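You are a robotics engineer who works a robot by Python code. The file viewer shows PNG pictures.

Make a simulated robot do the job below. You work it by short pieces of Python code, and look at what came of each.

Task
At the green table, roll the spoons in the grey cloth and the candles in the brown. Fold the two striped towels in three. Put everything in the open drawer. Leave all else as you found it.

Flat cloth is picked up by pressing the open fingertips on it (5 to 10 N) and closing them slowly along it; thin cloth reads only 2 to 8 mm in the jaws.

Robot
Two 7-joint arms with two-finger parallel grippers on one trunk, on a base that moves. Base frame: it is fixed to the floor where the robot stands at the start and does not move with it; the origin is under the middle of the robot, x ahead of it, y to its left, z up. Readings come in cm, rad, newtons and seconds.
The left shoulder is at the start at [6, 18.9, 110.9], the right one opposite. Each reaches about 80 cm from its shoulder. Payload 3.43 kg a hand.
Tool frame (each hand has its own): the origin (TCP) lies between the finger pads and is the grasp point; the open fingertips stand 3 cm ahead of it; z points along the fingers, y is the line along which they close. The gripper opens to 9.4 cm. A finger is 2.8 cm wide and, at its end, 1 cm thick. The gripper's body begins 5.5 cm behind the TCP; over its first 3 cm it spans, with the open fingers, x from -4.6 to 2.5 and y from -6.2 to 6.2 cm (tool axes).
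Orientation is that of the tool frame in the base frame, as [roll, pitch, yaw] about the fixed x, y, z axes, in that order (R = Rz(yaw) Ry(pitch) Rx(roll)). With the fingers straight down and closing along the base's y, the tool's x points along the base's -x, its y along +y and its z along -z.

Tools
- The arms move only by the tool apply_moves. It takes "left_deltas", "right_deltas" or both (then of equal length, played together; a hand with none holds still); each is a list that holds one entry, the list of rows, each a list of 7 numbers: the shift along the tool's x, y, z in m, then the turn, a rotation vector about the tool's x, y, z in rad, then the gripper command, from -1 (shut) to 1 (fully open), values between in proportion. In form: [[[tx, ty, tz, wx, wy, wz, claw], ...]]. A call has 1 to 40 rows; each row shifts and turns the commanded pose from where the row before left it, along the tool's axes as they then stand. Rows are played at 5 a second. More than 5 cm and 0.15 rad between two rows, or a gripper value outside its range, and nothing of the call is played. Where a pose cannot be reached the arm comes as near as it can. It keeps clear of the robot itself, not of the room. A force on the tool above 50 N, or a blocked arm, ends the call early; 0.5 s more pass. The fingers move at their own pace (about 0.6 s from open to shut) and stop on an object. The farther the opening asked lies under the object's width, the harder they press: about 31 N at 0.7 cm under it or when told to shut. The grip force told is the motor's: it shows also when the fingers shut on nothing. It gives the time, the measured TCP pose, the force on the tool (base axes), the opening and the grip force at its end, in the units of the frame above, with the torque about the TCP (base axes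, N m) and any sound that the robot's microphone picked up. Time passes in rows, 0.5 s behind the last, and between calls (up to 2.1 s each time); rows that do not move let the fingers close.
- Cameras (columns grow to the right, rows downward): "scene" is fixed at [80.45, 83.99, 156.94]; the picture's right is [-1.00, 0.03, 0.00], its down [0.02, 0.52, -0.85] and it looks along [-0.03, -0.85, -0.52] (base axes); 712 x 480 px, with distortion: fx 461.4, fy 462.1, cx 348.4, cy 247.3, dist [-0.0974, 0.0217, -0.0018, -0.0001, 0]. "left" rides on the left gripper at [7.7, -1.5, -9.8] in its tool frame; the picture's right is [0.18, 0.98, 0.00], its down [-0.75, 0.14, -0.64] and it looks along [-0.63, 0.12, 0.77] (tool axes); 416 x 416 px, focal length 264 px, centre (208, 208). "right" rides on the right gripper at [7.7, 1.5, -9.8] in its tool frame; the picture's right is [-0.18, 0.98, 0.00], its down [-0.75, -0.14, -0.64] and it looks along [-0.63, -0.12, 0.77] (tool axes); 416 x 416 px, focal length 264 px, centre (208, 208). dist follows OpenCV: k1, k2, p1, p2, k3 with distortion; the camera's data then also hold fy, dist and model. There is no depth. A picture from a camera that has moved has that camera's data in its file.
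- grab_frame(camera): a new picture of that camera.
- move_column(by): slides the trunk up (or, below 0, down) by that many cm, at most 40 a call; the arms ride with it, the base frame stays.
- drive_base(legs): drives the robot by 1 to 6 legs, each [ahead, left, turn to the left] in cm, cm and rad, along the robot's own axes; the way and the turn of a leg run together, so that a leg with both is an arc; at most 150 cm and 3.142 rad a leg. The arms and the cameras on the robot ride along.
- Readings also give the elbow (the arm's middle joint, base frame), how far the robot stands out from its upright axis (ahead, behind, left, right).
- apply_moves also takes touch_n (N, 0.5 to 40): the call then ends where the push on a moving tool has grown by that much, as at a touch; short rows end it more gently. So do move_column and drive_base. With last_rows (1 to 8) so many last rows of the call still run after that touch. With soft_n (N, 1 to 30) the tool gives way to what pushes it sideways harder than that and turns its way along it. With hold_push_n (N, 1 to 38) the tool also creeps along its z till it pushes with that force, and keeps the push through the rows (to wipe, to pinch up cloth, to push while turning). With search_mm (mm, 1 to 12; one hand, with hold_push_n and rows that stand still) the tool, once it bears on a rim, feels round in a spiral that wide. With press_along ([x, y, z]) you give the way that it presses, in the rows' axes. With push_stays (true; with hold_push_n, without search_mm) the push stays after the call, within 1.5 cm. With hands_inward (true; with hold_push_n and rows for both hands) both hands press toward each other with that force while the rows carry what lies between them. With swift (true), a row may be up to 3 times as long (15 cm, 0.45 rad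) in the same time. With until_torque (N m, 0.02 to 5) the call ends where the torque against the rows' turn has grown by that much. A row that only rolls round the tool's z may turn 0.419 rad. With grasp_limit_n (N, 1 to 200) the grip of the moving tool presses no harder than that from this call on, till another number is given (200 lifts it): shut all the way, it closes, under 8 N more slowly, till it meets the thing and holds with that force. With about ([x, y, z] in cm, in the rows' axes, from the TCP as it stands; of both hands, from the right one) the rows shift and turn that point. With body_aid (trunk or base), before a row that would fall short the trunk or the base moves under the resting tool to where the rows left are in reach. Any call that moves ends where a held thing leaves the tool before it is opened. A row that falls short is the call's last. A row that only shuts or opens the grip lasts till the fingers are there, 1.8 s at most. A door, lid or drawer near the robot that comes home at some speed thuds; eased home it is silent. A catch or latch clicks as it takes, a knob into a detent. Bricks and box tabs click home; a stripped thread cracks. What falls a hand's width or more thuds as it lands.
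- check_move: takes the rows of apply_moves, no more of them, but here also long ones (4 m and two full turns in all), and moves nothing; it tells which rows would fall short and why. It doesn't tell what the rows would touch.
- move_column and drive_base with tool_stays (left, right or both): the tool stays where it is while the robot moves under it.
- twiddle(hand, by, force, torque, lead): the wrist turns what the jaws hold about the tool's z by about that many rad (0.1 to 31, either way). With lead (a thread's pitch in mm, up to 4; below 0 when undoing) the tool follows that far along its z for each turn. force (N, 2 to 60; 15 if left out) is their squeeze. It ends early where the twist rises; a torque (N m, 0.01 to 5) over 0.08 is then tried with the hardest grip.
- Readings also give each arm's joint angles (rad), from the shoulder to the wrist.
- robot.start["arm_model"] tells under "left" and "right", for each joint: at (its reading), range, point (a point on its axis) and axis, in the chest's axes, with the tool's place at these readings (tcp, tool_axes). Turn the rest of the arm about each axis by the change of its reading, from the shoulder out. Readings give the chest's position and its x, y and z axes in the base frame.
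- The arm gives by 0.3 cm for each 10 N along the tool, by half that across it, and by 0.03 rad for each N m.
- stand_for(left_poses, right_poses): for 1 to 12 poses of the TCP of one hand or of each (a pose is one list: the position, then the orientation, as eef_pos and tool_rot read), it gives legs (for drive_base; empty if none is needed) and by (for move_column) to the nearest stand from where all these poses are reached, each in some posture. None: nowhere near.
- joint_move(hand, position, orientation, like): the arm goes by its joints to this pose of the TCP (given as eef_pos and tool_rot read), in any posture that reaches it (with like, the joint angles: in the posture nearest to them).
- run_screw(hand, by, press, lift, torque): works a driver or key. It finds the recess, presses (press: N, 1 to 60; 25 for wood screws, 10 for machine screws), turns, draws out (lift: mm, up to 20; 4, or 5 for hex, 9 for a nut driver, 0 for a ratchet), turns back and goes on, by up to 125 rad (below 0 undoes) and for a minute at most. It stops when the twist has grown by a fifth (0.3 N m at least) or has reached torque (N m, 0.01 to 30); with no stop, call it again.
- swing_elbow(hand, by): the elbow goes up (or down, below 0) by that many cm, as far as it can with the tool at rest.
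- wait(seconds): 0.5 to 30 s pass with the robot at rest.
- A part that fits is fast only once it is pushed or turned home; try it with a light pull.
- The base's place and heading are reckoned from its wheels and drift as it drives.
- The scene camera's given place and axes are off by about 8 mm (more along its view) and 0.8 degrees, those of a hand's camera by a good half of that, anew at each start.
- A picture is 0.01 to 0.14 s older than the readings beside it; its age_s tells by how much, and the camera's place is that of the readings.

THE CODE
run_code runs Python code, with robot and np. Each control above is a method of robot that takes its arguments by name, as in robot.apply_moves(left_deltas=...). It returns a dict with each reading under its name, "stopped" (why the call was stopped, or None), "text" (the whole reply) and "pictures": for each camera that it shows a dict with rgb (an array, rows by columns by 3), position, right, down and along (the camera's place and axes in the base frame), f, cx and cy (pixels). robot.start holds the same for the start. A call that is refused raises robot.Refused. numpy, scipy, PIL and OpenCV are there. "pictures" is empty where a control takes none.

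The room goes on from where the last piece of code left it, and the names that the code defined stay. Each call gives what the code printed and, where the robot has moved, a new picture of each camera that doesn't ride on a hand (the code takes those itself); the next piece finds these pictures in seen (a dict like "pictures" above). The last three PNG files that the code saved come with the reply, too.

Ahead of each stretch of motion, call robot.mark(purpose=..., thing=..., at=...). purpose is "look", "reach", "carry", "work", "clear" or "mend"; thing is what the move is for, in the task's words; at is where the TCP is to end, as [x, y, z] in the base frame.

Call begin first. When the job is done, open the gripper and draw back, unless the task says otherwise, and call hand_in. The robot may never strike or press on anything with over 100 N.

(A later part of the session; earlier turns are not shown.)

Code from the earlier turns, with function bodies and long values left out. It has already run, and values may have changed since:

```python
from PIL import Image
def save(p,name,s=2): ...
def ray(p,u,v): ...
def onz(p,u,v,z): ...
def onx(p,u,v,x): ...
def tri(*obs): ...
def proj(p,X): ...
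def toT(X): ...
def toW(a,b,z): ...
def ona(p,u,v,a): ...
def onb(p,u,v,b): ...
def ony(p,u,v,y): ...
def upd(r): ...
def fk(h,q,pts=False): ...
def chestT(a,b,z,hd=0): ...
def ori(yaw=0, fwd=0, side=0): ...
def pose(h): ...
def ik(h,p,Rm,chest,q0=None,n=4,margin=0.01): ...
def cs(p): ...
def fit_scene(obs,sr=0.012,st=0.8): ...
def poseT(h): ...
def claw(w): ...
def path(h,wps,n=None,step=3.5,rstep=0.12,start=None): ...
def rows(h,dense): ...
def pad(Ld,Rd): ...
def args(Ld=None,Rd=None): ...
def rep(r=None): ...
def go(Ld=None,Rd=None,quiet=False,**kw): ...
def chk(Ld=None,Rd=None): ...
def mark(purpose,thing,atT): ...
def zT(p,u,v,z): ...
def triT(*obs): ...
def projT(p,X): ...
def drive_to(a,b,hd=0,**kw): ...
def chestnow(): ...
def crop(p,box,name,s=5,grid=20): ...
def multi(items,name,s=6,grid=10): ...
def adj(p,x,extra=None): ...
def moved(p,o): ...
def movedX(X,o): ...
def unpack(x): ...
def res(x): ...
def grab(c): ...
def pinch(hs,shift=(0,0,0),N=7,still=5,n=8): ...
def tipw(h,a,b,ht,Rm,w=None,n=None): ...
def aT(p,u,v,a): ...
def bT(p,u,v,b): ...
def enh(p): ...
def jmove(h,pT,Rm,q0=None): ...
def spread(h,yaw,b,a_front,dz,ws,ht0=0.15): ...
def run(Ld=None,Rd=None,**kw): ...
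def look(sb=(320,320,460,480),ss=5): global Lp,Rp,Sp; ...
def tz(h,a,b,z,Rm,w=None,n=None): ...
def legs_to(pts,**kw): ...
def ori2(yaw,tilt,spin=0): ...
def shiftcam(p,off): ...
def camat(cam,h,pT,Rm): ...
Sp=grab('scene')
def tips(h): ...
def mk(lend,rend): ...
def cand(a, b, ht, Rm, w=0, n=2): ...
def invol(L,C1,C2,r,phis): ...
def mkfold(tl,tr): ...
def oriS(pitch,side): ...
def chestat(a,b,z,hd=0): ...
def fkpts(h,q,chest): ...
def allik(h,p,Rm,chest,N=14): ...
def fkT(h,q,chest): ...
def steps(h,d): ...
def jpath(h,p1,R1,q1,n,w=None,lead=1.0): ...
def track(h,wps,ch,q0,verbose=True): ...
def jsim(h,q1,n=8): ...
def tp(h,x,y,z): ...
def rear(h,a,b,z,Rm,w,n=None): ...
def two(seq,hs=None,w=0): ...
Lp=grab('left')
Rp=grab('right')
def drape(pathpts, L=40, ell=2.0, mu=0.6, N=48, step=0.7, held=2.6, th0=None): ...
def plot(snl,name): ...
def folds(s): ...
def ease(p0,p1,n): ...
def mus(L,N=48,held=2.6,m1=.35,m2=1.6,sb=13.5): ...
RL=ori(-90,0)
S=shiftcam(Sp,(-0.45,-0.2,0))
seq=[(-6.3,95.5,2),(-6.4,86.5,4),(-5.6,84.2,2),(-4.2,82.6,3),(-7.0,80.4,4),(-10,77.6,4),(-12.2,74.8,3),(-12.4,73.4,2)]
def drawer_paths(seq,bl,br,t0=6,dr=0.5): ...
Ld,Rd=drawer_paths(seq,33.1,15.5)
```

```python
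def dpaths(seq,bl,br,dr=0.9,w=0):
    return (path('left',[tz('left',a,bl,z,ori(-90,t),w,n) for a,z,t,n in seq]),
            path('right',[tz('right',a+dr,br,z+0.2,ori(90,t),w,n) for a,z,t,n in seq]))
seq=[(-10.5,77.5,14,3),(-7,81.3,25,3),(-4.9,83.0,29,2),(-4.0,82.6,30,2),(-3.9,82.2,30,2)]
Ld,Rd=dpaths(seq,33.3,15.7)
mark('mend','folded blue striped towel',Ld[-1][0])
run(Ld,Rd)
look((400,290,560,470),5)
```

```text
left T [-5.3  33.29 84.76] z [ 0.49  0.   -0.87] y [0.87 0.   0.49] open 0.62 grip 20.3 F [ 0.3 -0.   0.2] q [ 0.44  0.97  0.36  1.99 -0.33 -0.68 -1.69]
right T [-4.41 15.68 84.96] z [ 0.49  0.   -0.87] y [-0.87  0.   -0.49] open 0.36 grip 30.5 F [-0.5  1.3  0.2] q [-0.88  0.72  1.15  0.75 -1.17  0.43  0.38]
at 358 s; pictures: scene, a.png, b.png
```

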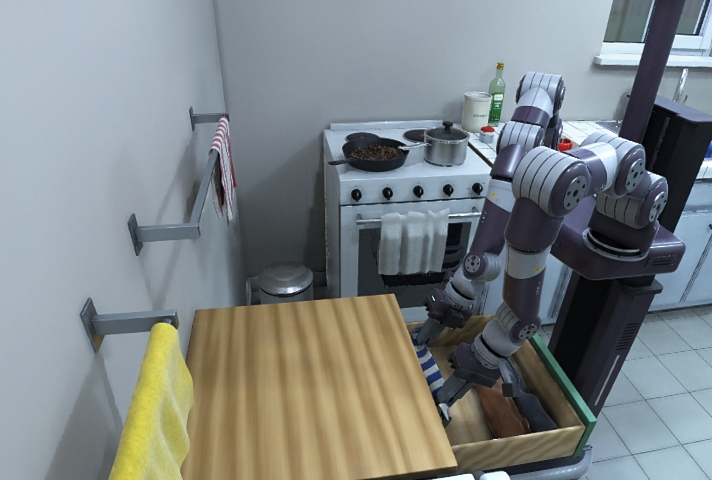

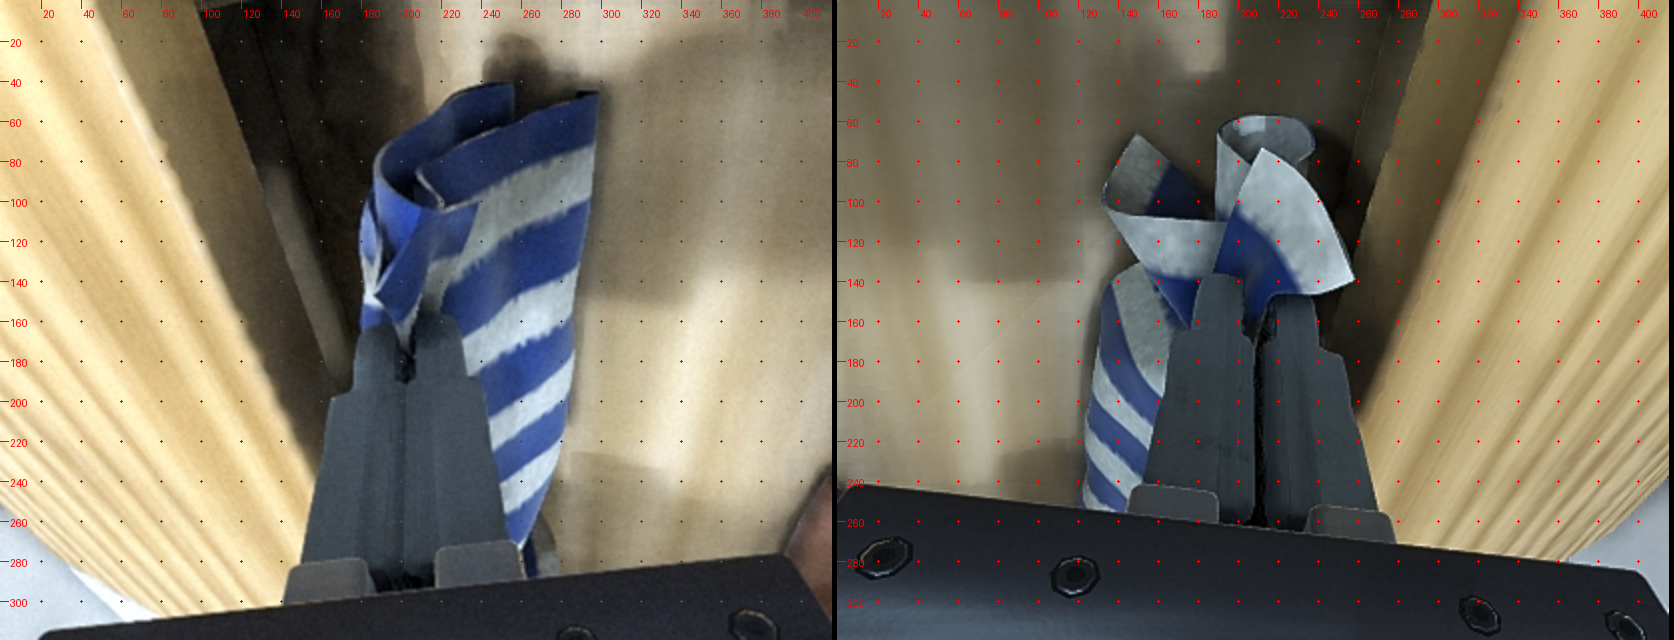

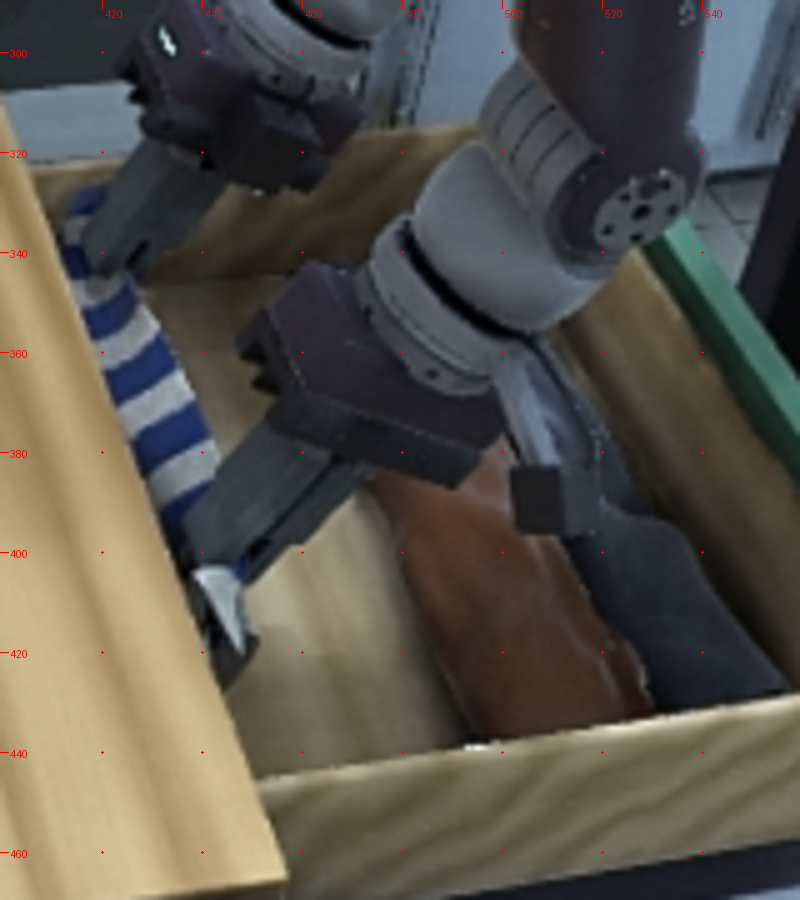

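```python
multi([(Rp,(160,20,320,300),4),(Lp,(100,30,280,270),4.6)],'a.png',3,20)
im=Image.open('a.png');a_=np.asarray(im).astype(float);Image.fromarray((255*(a_/255)**0.7).astype('uint8')).save('a.png')
crop(Sp,(405,320,465,440),'b.png',9,10)
print('R bottom',zT(Rp,298,46,72),zT(Rp,290,47,72),zT(Rp,286,180,72.8),'far fold',zT(Rp,256,42,73))
print('L',zT(Lp,123,230,72.8),zT(Lp,135,145,72.5),zT(Lp,150,67,72))
```

```text
R bottom [-4.94 11.51 72.  ] [-4.41 11.52 72.  ] [-4.4 21.8 72.8] far fold [-2.43 10.83 73.  ]
L [-5.86 19.34 72.8 ] [-4.59 28.99 72.5 ] [-3.37 35.02 72.  ]
at 358 s; pictures: a.png, b.png
```

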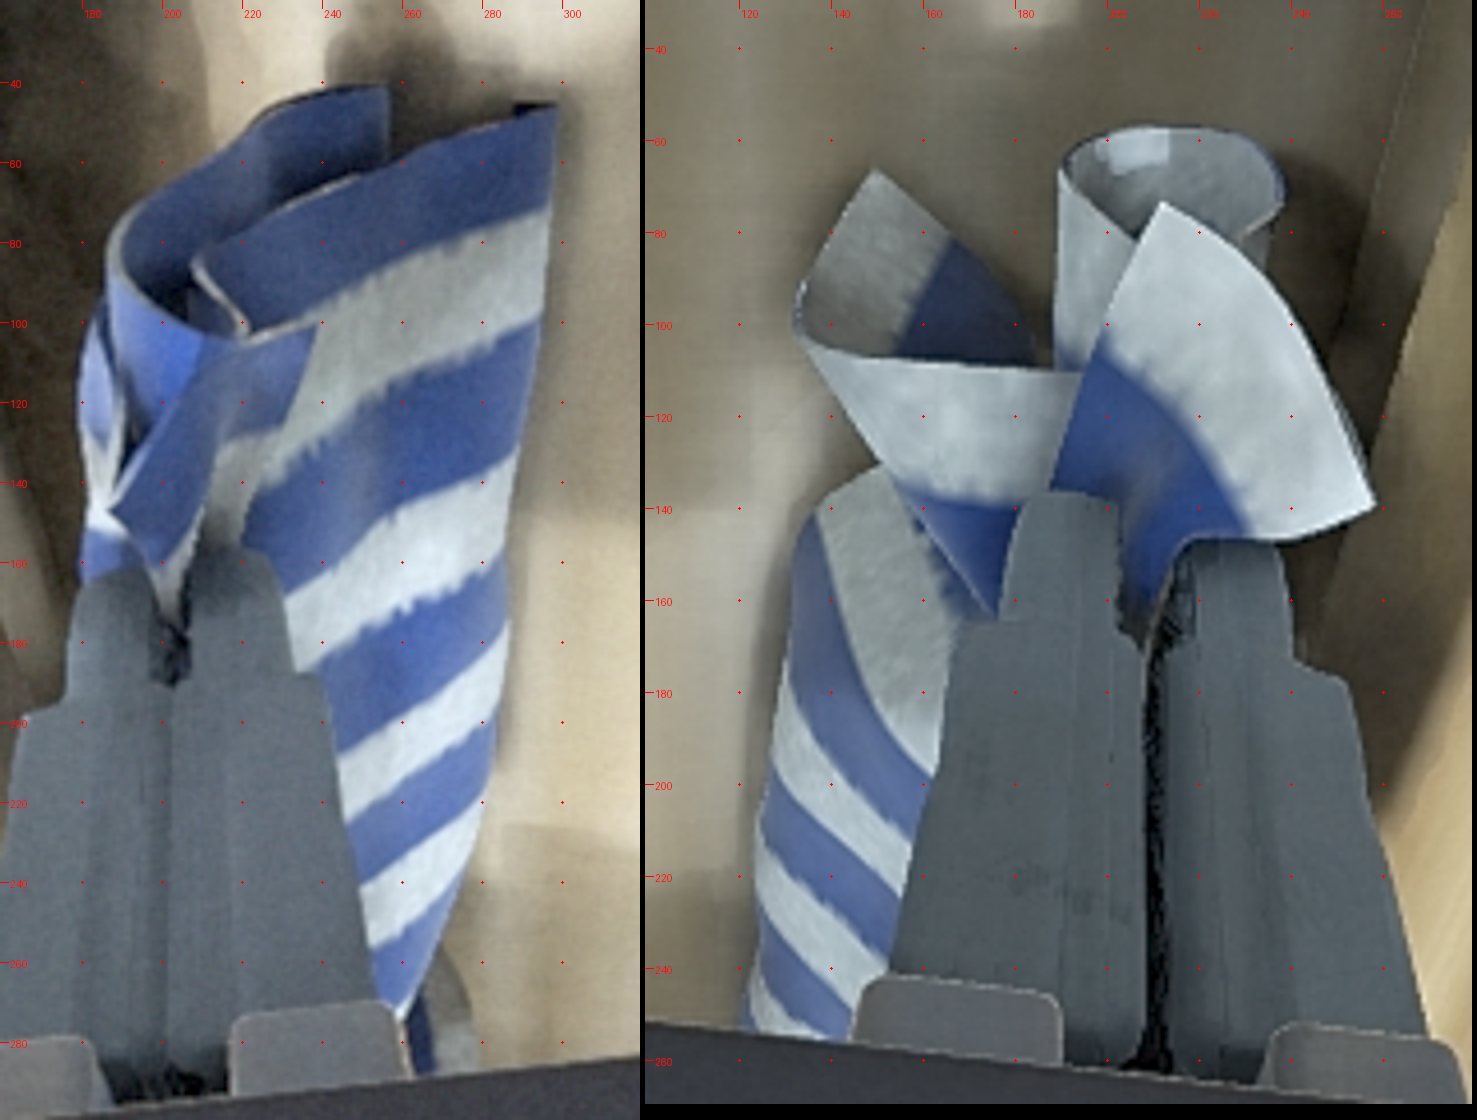

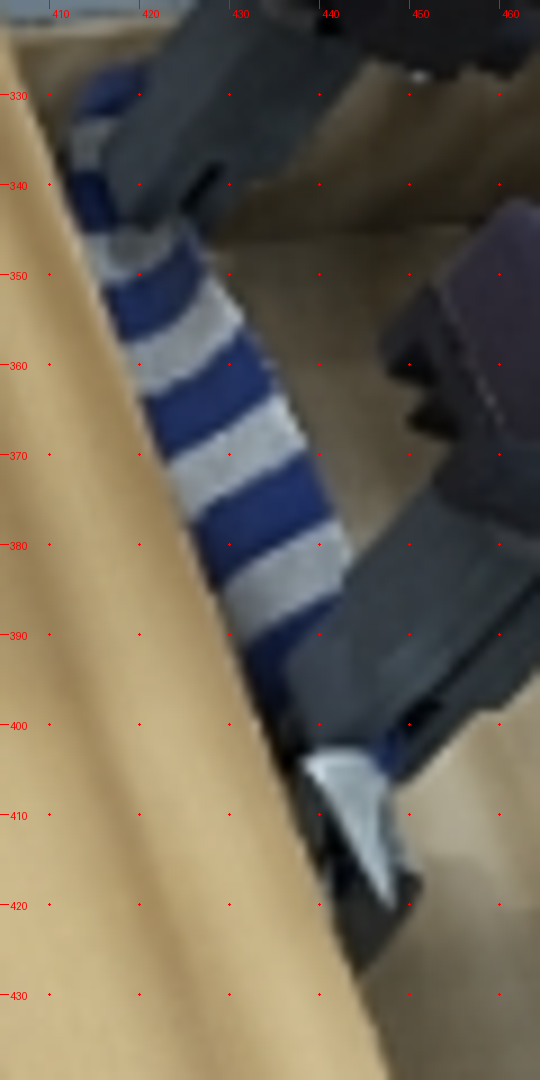

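```python
S=shiftcam(Sp,(-0.45,-0.2,0))
print('tips',tips('left'),projT(S,tp('left',1.3,0,3)))
print('hem corner',triT((S,448,420.5),(Lp,212,73)),'loop',triT((S,438.5,404),(Lp,258,139)))
print('near fold',triT((S,451.5,417.5),(Lp,131,100)),triT((S,450,412),(Lp,131,100)))
print('corner',triT((S,444,428),(Lp,150,66)),triT((S,451.5,417.5),(Lp,150,66)))
for z in (72,74,76,78,80): X=zT(Lp,131,100,z);print(z,X,projT(S,X).round(1),projT(Rp,X).round(1))
for z in (72,74,76): X=zT(Lp,150,66,z);print('c',z,X,projT(S,X).round(1),projT(Rp,X).round(1))
e=crop(Sp,(430,395,460,435),None,24,5);a_=np.asarray(e).astype(float);Image.fromarray((255*(a_/255)**0.55).astype('uint8')).save('b.png')
e=crop(Rp,(235,220,300,300),None,11,10);a_=np.asarray(e).astype(float);Image.fromarray((255*(a_/255)**0.7).astype('uint8')).save('a.png')
```

```text
tips [-3.82943813 33.29219813 82.14704492] [443.64860661 406.72068505]
hem corner (array([-3.99, 37.4 , 81.39]), [0.01, 0.01]) loop (array([-2.36, 35.25, 83.93]), [0.04, 0.04])
near fold (array([-6.37, 34.44, 77.7 ]), [0.33, 0.33]) (array([-6.32, 34.25, 78.53]), [0.87, 0.87])
corner (array([-4.67, 35.76, 76.15]), [0.44, 0.44]) (array([-5.8 , 36.39, 79.72]), [0.78, 0.78])
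72 [-4.78 32.6  72.  ] [439.1 429.5] [291.2 253.4]
74 [-5.4  33.36 74.  ] [444.1 426.3] [291.4 272.3]
76 [-6.03 34.12 76.  ] [449.3 423. ] [291.8 292.6]
78 [-6.65 34.88 78.  ] [454.6 419.5] [292.  314.4]
80 [-7.27 35.64 80.  ] [460.  415.9] [292.3 338. ]
c 72 [-3.38 35.08 72.  ] [436.  439.9] [279.6 263.3]
c 74 [-4.14 35.6  74.  ] [441.4 435.8] [280.6 280.4]
c 76 [-4.89 36.12 76.  ] [446.8 431.5] [281.5 298.9]
at 358 s; pictures: b.png, a.png
```

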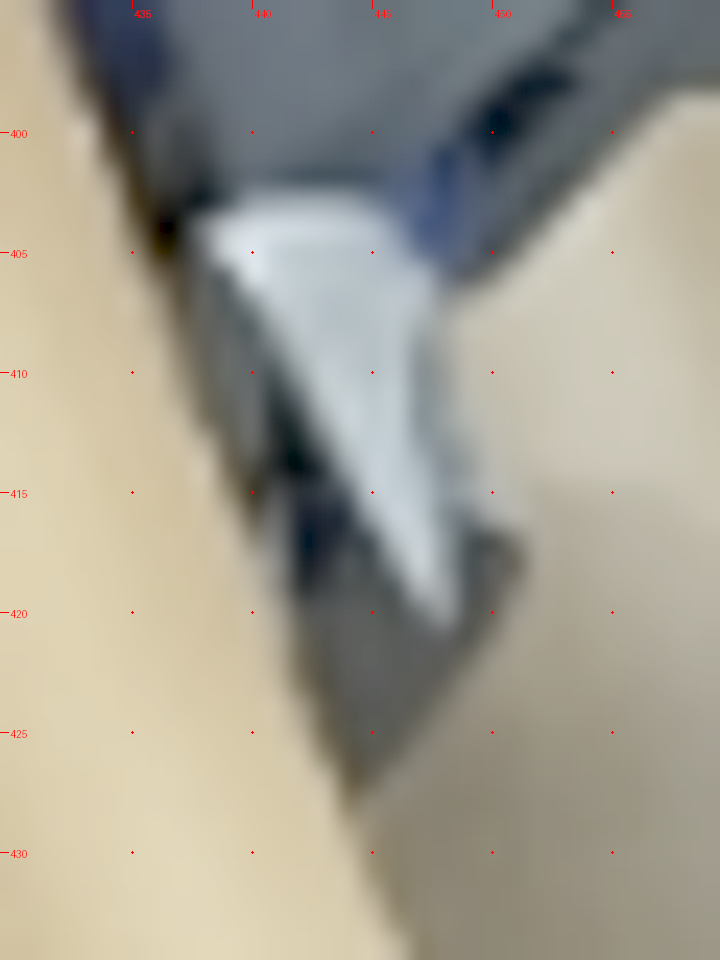

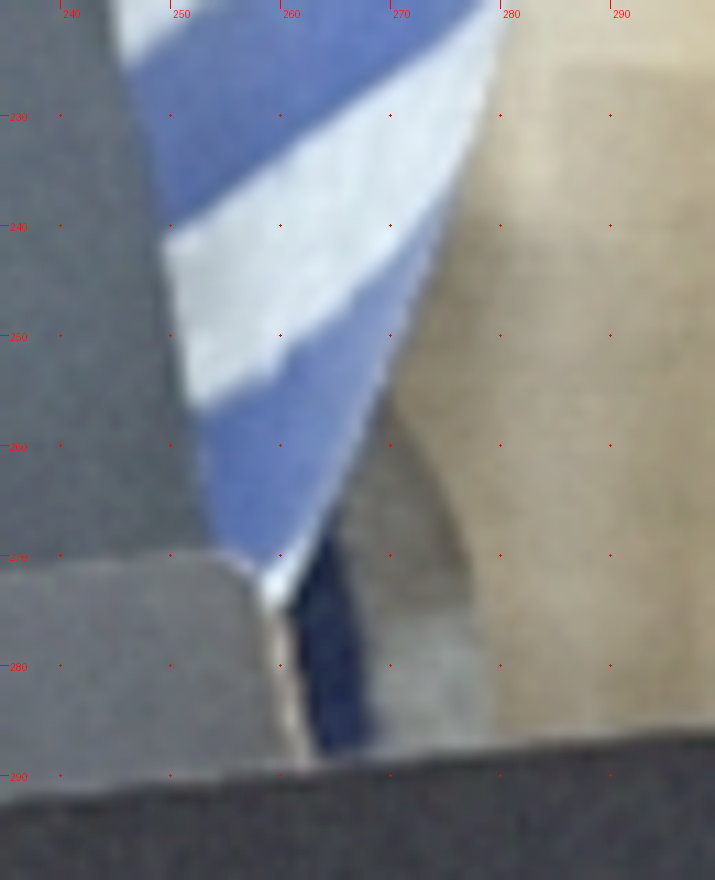

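```python
mark('carry','folded blue striped towel',(-12.3,33.3,77))
seq=[(-6.4,80.3,27,3),(-9.9,77.0,18,4),(-12.3,74.4,8,3)]
Ld,Rd=dpaths(seq,33.3,15.7)
run(Ld,Rd)
look((400,290,560,470),5)
```

```text
left T [-12.75  33.35  77.33] z [ 0.15  0.   -0.99] y [ 0.99 -0.    0.15] open 0.62 grip 20.7 F [ 0.3 -1.4  0.2] q [ 0.44  1.13  0.38  1.87 -0.17 -0.37 -1.86]
right T [-11.78  15.74  77.48] z [ 0.14  0.   -0.99] y [-0.99  0.   -0.14] open 0.36 grip 30.7 F [0.  2.3 0.1] q [-0.89  1.08  0.65  1.09 -0.44  0.26 -0.25]
at 360 s; pictures: scene, a.png, b.png
```

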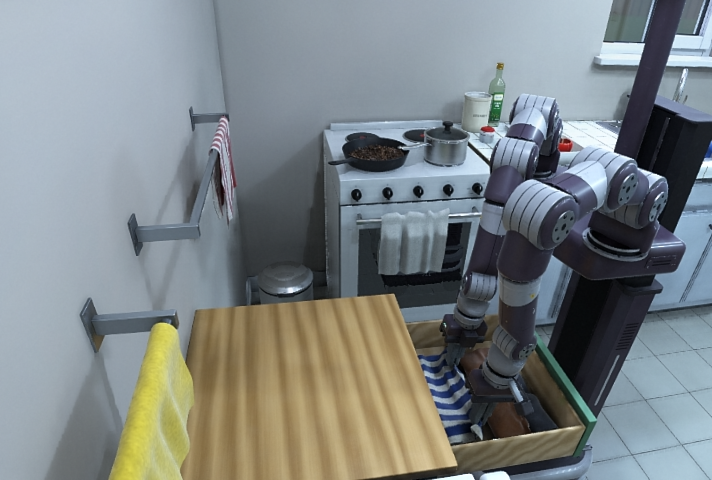

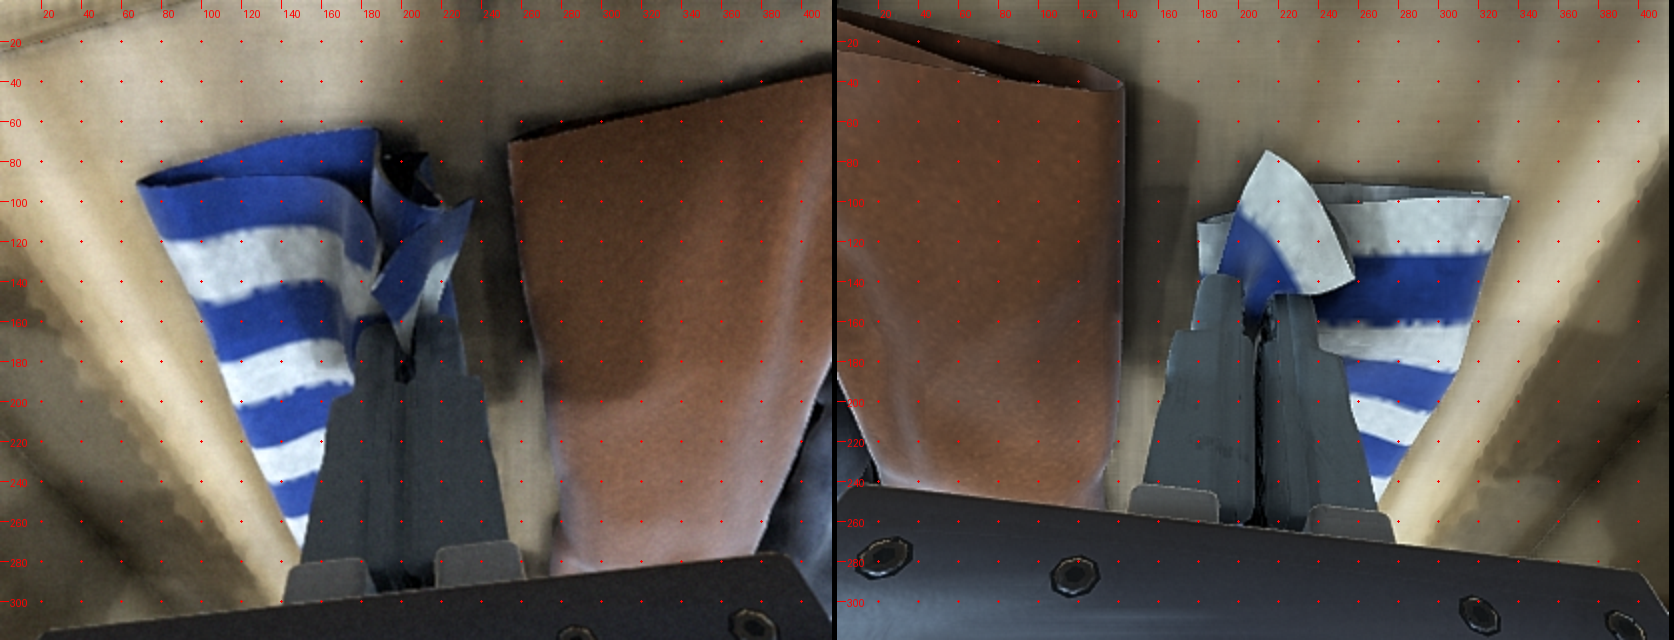

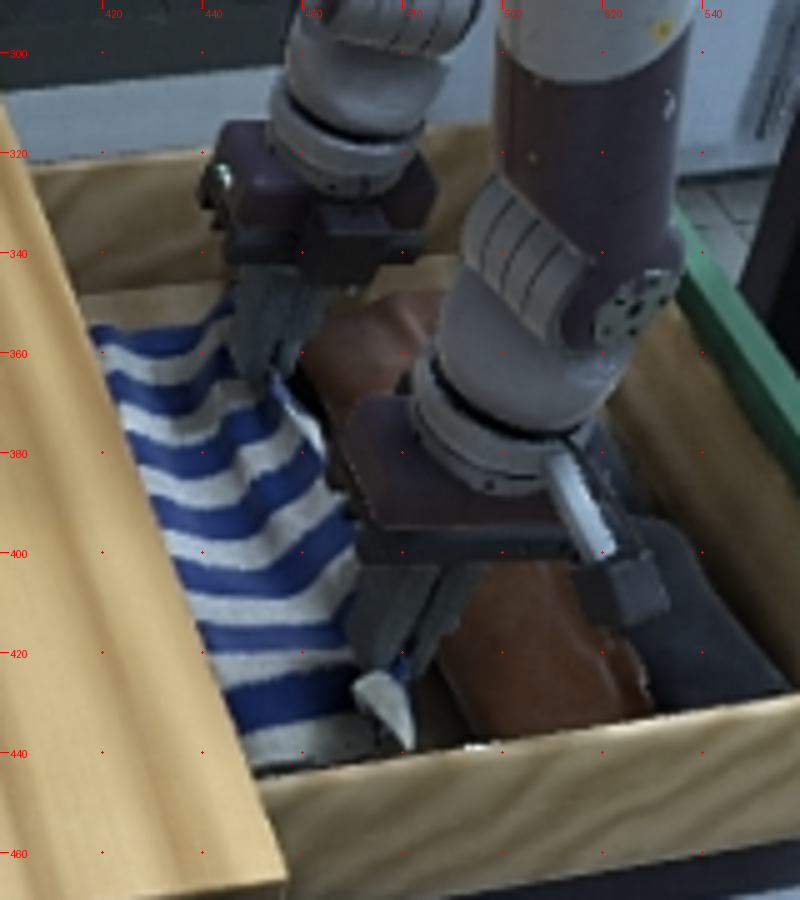

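```python
print('R far fold',zT(Rp,67,91,72.7),zT(Rp,110,200,72.7),zT(Rp,148,272,72.7),'kink',zT(Rp,187,64,72.5),zT(Rp,210,76,72.2))
print('L far fold',zT(Lp,336,98,72.6),'E2',zT(Lp,325,95,71.9),zT(Lp,311,185,72.6),zT(Lp,272,245,72.6),'near fold',zT(Lp,180,110,73),zT(Lp,180,110,72.3))
multi([(Rp,(50,40,270,220),4.4),(Lp,(160,50,350,220),4.4)],'a.png',3,20)
a_=np.asarray(Image.open('a.png')).astype(float);Image.fromarray((255*(a_/255)**0.65).astype('uint8')).save('a.png')
```

```text
R far fold [-4.24 10.42 72.7 ] [-3.34 17.97 72.7 ] [-3.29 26.59 72.7 ] kink [-11.12  10.22  72.5 ] [-12.08  10.99  72.2 ]
L far fold [-5.24 36.95 72.6 ] E2 [-5.51 36.84 71.9 ] [-3.94 30.95 72.6 ] [-4.64 24.43 72.6 ] near fold [-13.92  35.34  73.  ] [-13.84  35.08  72.3 ]
at 360 s; pictures: a.png
```

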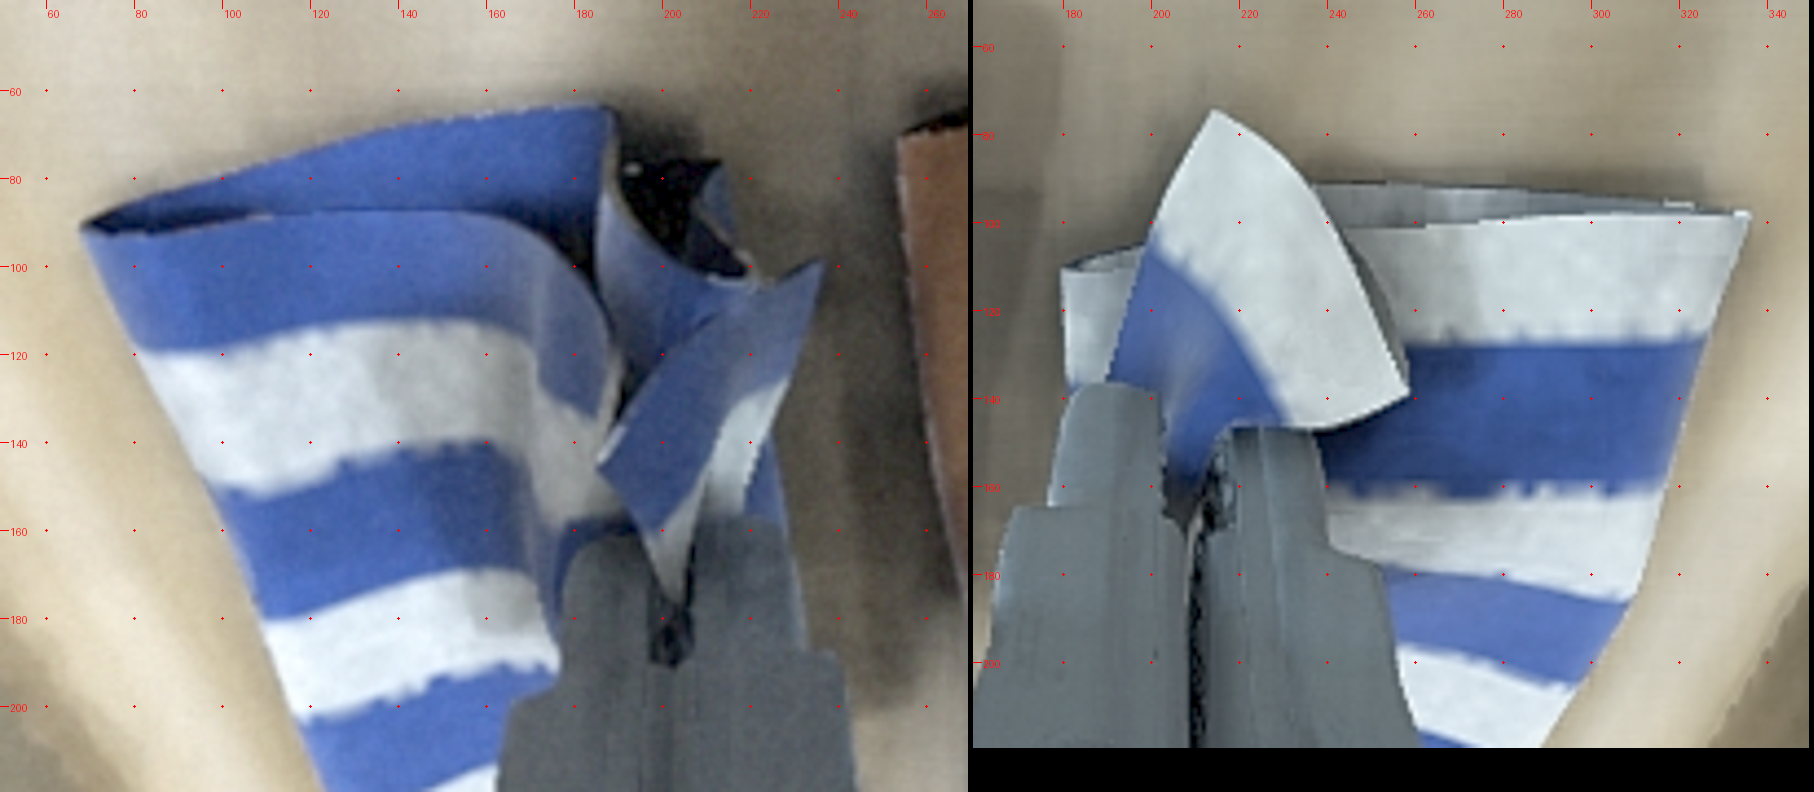

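```python
mark('clear','folded blue striped towel',(-13,33.3,81))
Ld,Rd=dpaths([(-14.0,74.4,3,3)],33.3,15.8,dr=0.7)
s2=[(-14.2,74.5,0,3),(-14.3,74.7,0,1)]
Ld+=[ (tz('left',a,33.3,z,ori(-90,t))[0],ori(-90,t),claw(w)) for a,z,t,w in [(-14.1,74.4,2,1.2),(-14.2,74.5,1,2.4),(-14.2,74.6,0,3.6),(-14.2,74.9,0,4.6),(-13.8,76.3,0,5.5),(-12.5,78,0,6.5)]]
Rd+=[ (tz('right',a+.7,15.8,z+.2,ori(90,t))[0],ori(90,t),claw(w)) for a,z,t,w in [(-14.1,74.4,2,1.2),(-14.2,74.5,1,2.4),(-14.2,74.6,0,3.6),(-14.2,74.9,0,4.6),(-13.8,76.3,0,5.5),(-12.5,78,0,6.5)]]
run(Ld,Rd)
look((400,290,560,470),5)
```

```text
left T [-12.5   33.3   80.95] z [-0.  0. -1.] y [ 1.  0. -0.] open 6.44 grip 0.1 F [0.1 0.3 0.1] q [ 0.39  1.03  0.32  1.89  0.03 -0.1  -2.  ]
right T [-11.83  15.75  81.23] z [ 0. -0. -1.] y [-1.  0. -0.] open 6.47 grip 0.1 F [ 0.2  0.8 -0.3] q [-0.84  1.03  0.51  1.21 -0.01  0.38 -0.72]
at 363 s; pictures: scene, a.png, b.png
```

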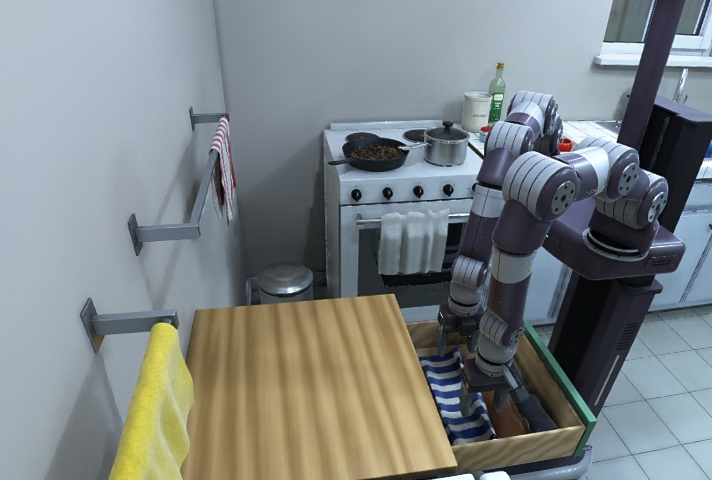

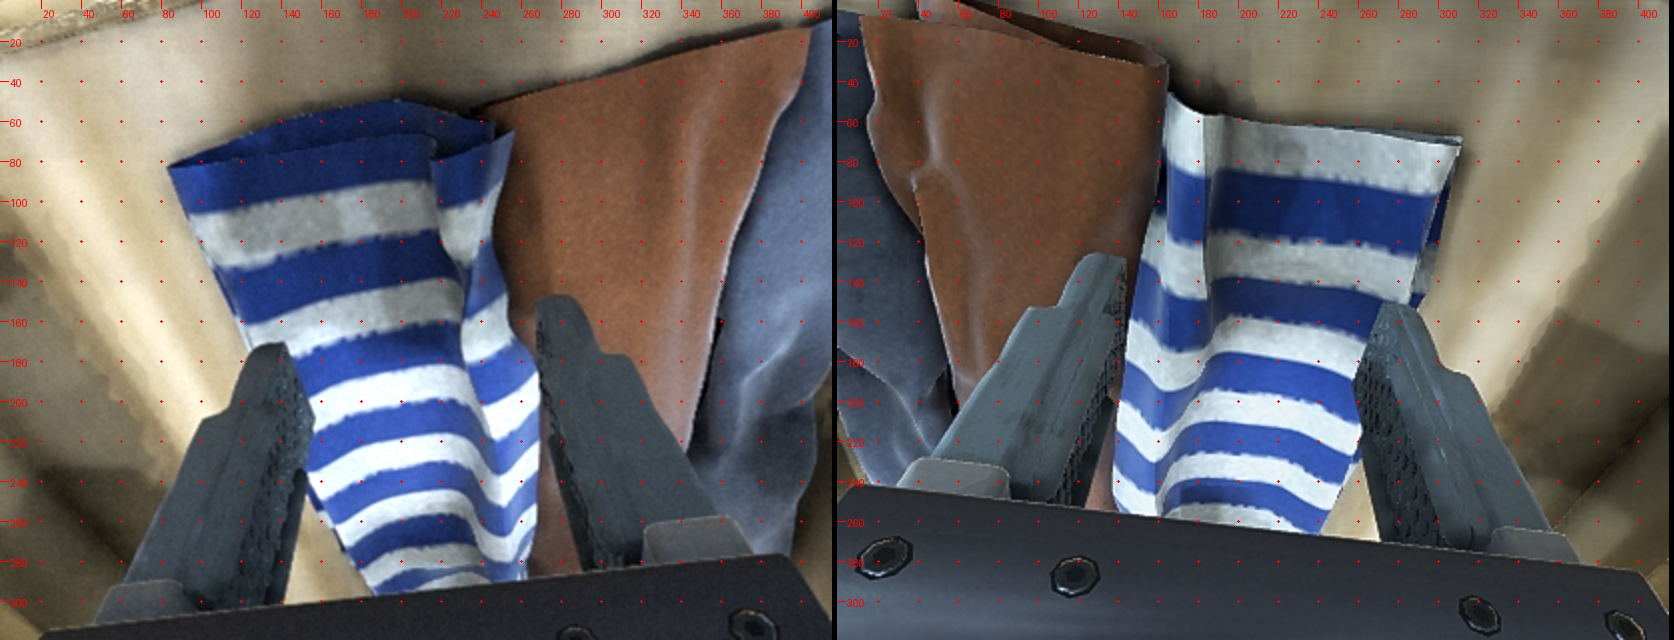

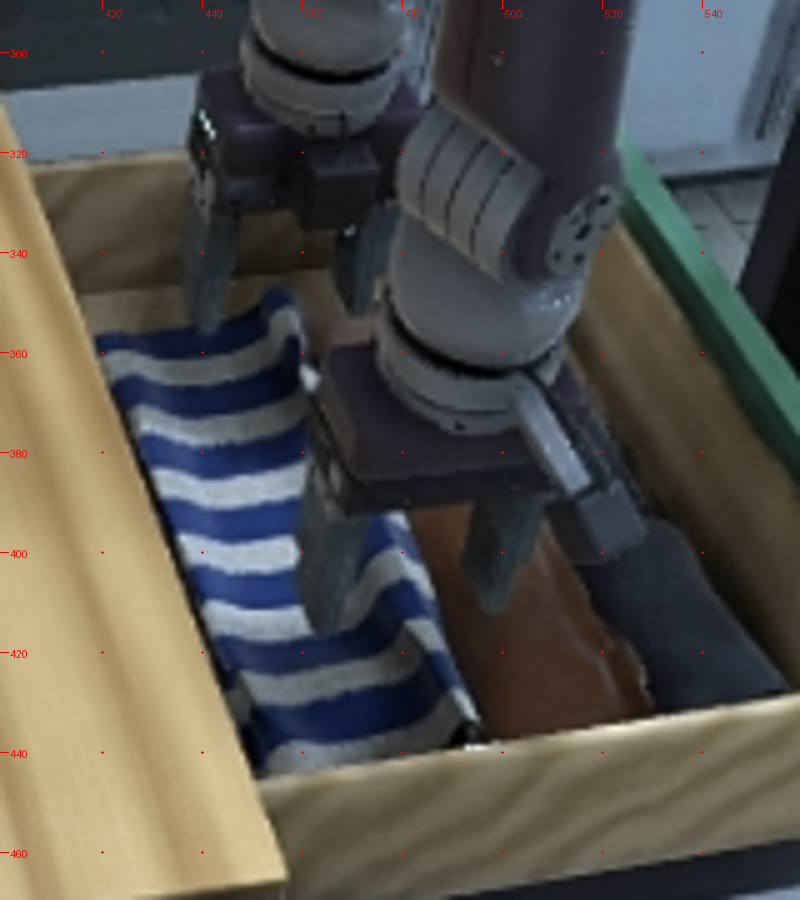

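```python
mark('work','folded blue striped towel',(-6.4,32.8,75.6))
Ld,Rd=dpaths([(-10.3,77,12,2),(-8.3,75.2,24,2),(-7.8,73.7,28,2)],32.8,16,dr=0.9,w=0)
r=run(Ld,Rd,quiet=True)
if r and not r['stopped']:
    d={}
    for h in ('left','right'):
        p,Rm=poseT(h);d[h]=path(h,[(None,None,0,4),(p+[2.5,0,0],None,0,6)])
    go(d['left'],d['right'],hold_push_n=4)
print(tips('left'),tips('right'))
look((400,290,560,470),5)
```

```text
left T [-6.21 32.74 75.48] z [ 0.47  0.   -0.88] y [ 0.88 -0.    0.47] open 0.0 grip 21.2 F [-0.1  0.3  0.2] q [ 0.42  1.27  0.36  1.76 -0.3  -0.73 -1.74]
right T [-5.28 16.01 75.54] z [ 0.47  0.   -0.88] y [-0.88 -0.   -0.47] open 0.0 grip 24.2 F [-0.1  0.8 -0.1] q [-0.9   1.12  1.    0.56 -1.23  0.4   0.47]
[-4.80552093 32.73795995 72.83102234] [-3.87143199 16.01049406 72.89101705]
at 367 s; pictures: scene, a.png, b.png
```

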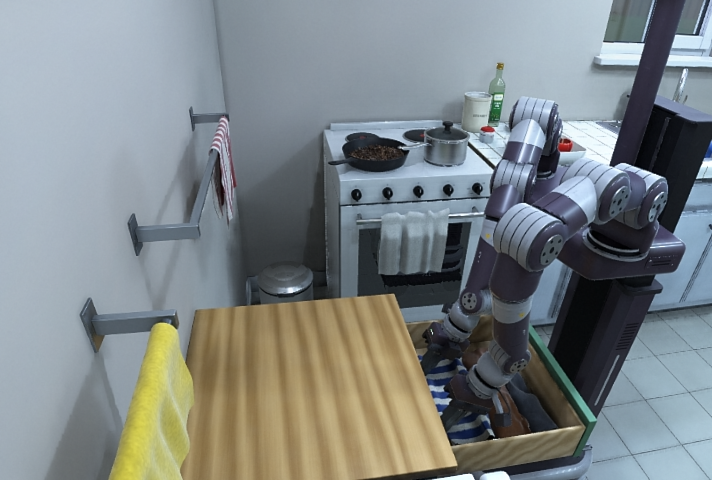

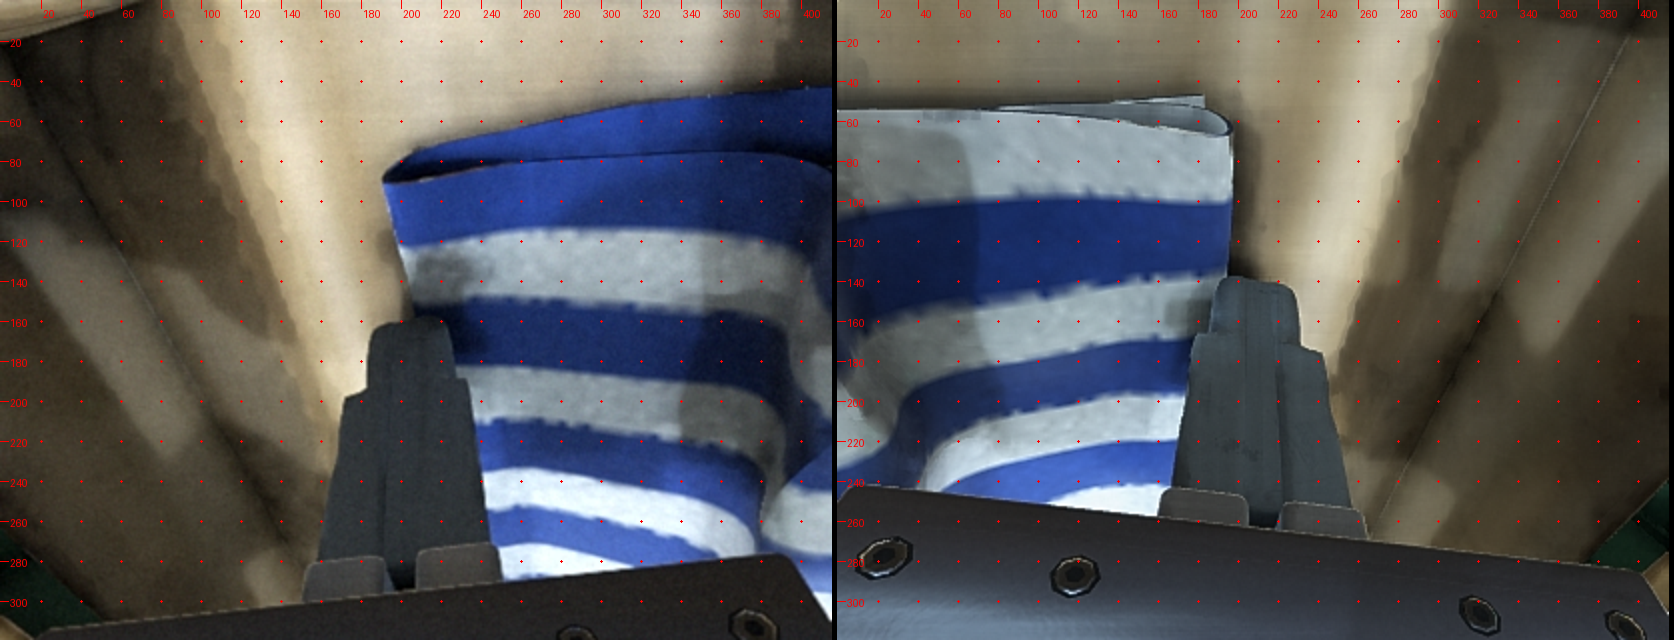

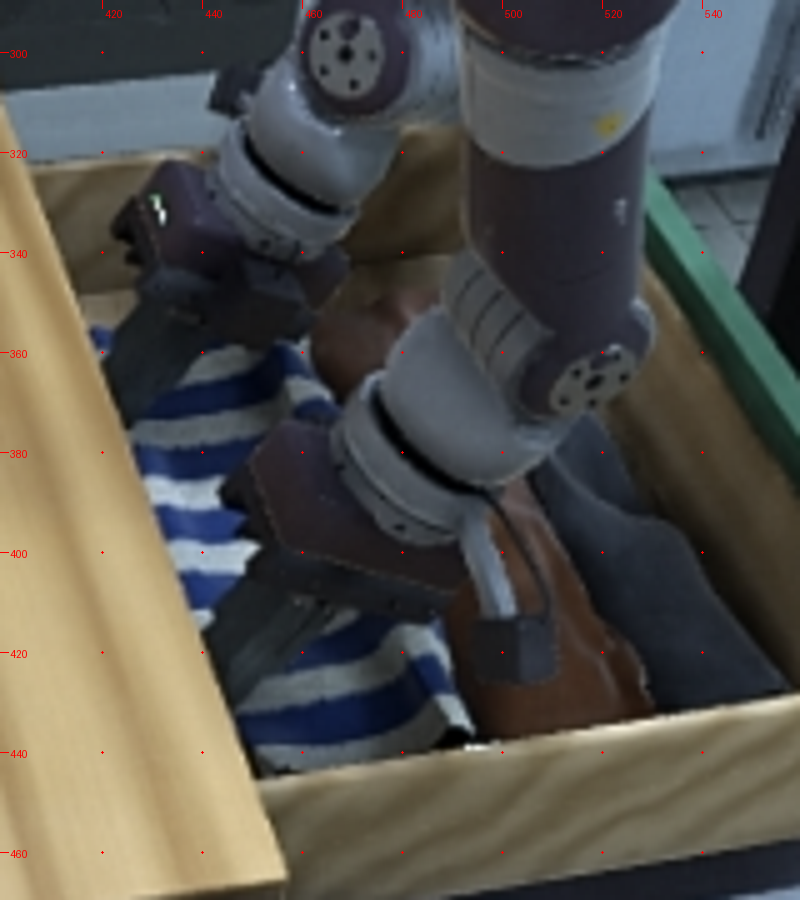

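```python
mark('mend','folded blue striped towel',(-6.8,32.8,75))
Ld,Rd=dpaths([(-5.6,73.9,28,1),(-7.8,73.9,28,2),(-8.1,72.55,28,2)],32.8,16,dr=1.2,w=0)
r=run(Ld,Rd,quiet=True)
if r and not r['stopped']:
    d={h:path(h,[(None,None,0,7)]) for h in ('left','right')}
    r=go(d['left'],d['right'],hold_push_n=5)
print(tips('left'),tips('right'))
```

```text
left T [-9.2  32.8  74.62] z [ 0.47  0.   -0.88] y [ 0.88 -0.    0.47] open 0.0 grip 21.3 F [-1.   1.2  5.2] q [ 0.48  1.29  0.42  1.78 -0.3  -0.81 -1.79]
right T [-8.05 16.1  74.89] z [ 0.47  0.   -0.88] y [-0.88 -0.   -0.47] open 0.0 grip 24.3 F [-0.9 -0.1  4.7] q [-0.95  1.09  1.09  0.53 -1.26  0.41  0.56]
[-7.78922383 32.80031998 71.97384394] [-6.64115714 16.10141156 72.24383864]
at 370 s; pictures: scene
```

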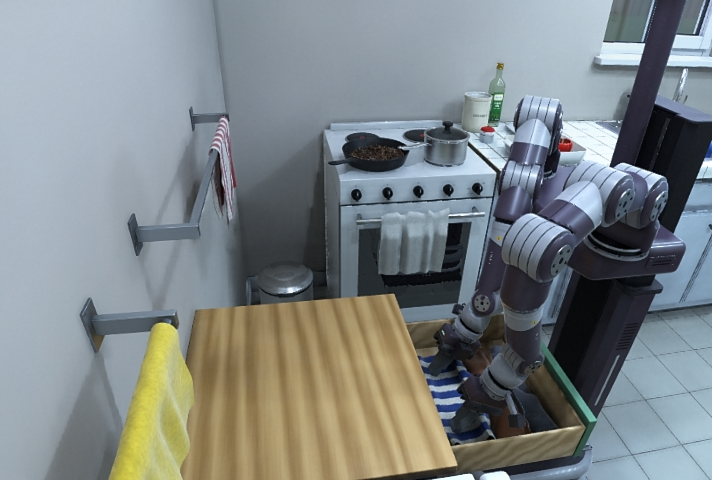

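```python
mark('work','folded blue striped towel',(-6.4,32.8,74.6))
d={}
for h in ('left','right'):
    p,Rm=poseT(h);d[h]=path(h,[(p+[2.8,0,-0.05],None,0,7)])
go(d['left'],d['right'],hold_push_n=4)
print(tips('left'),tips('right'))
look((400,290,600,470),5)
```

```text
left T [-6.45 32.77 74.6 ] z [ 0.47  0.   -0.88] y [ 0.88 -0.    0.47] open 0.0 grip 21.3 F [-0.4  0.9  3.4] q [ 0.43  1.3   0.38  1.73 -0.3  -0.74 -1.74]
right T [-5.32 16.02 74.94] z [ 0.47  0.   -0.88] y [-0.88 -0.   -0.47] open 0.0 grip 24.6 F [-0.9  0.7  1.4] q [-0.9   1.14  0.99  0.55 -1.23  0.4   0.47]
[-5.04328174 32.77216227 71.95102234] [-3.91021666 16.02448512 72.29101705]
at 372 s; pictures: scene, a.png, b.png
```

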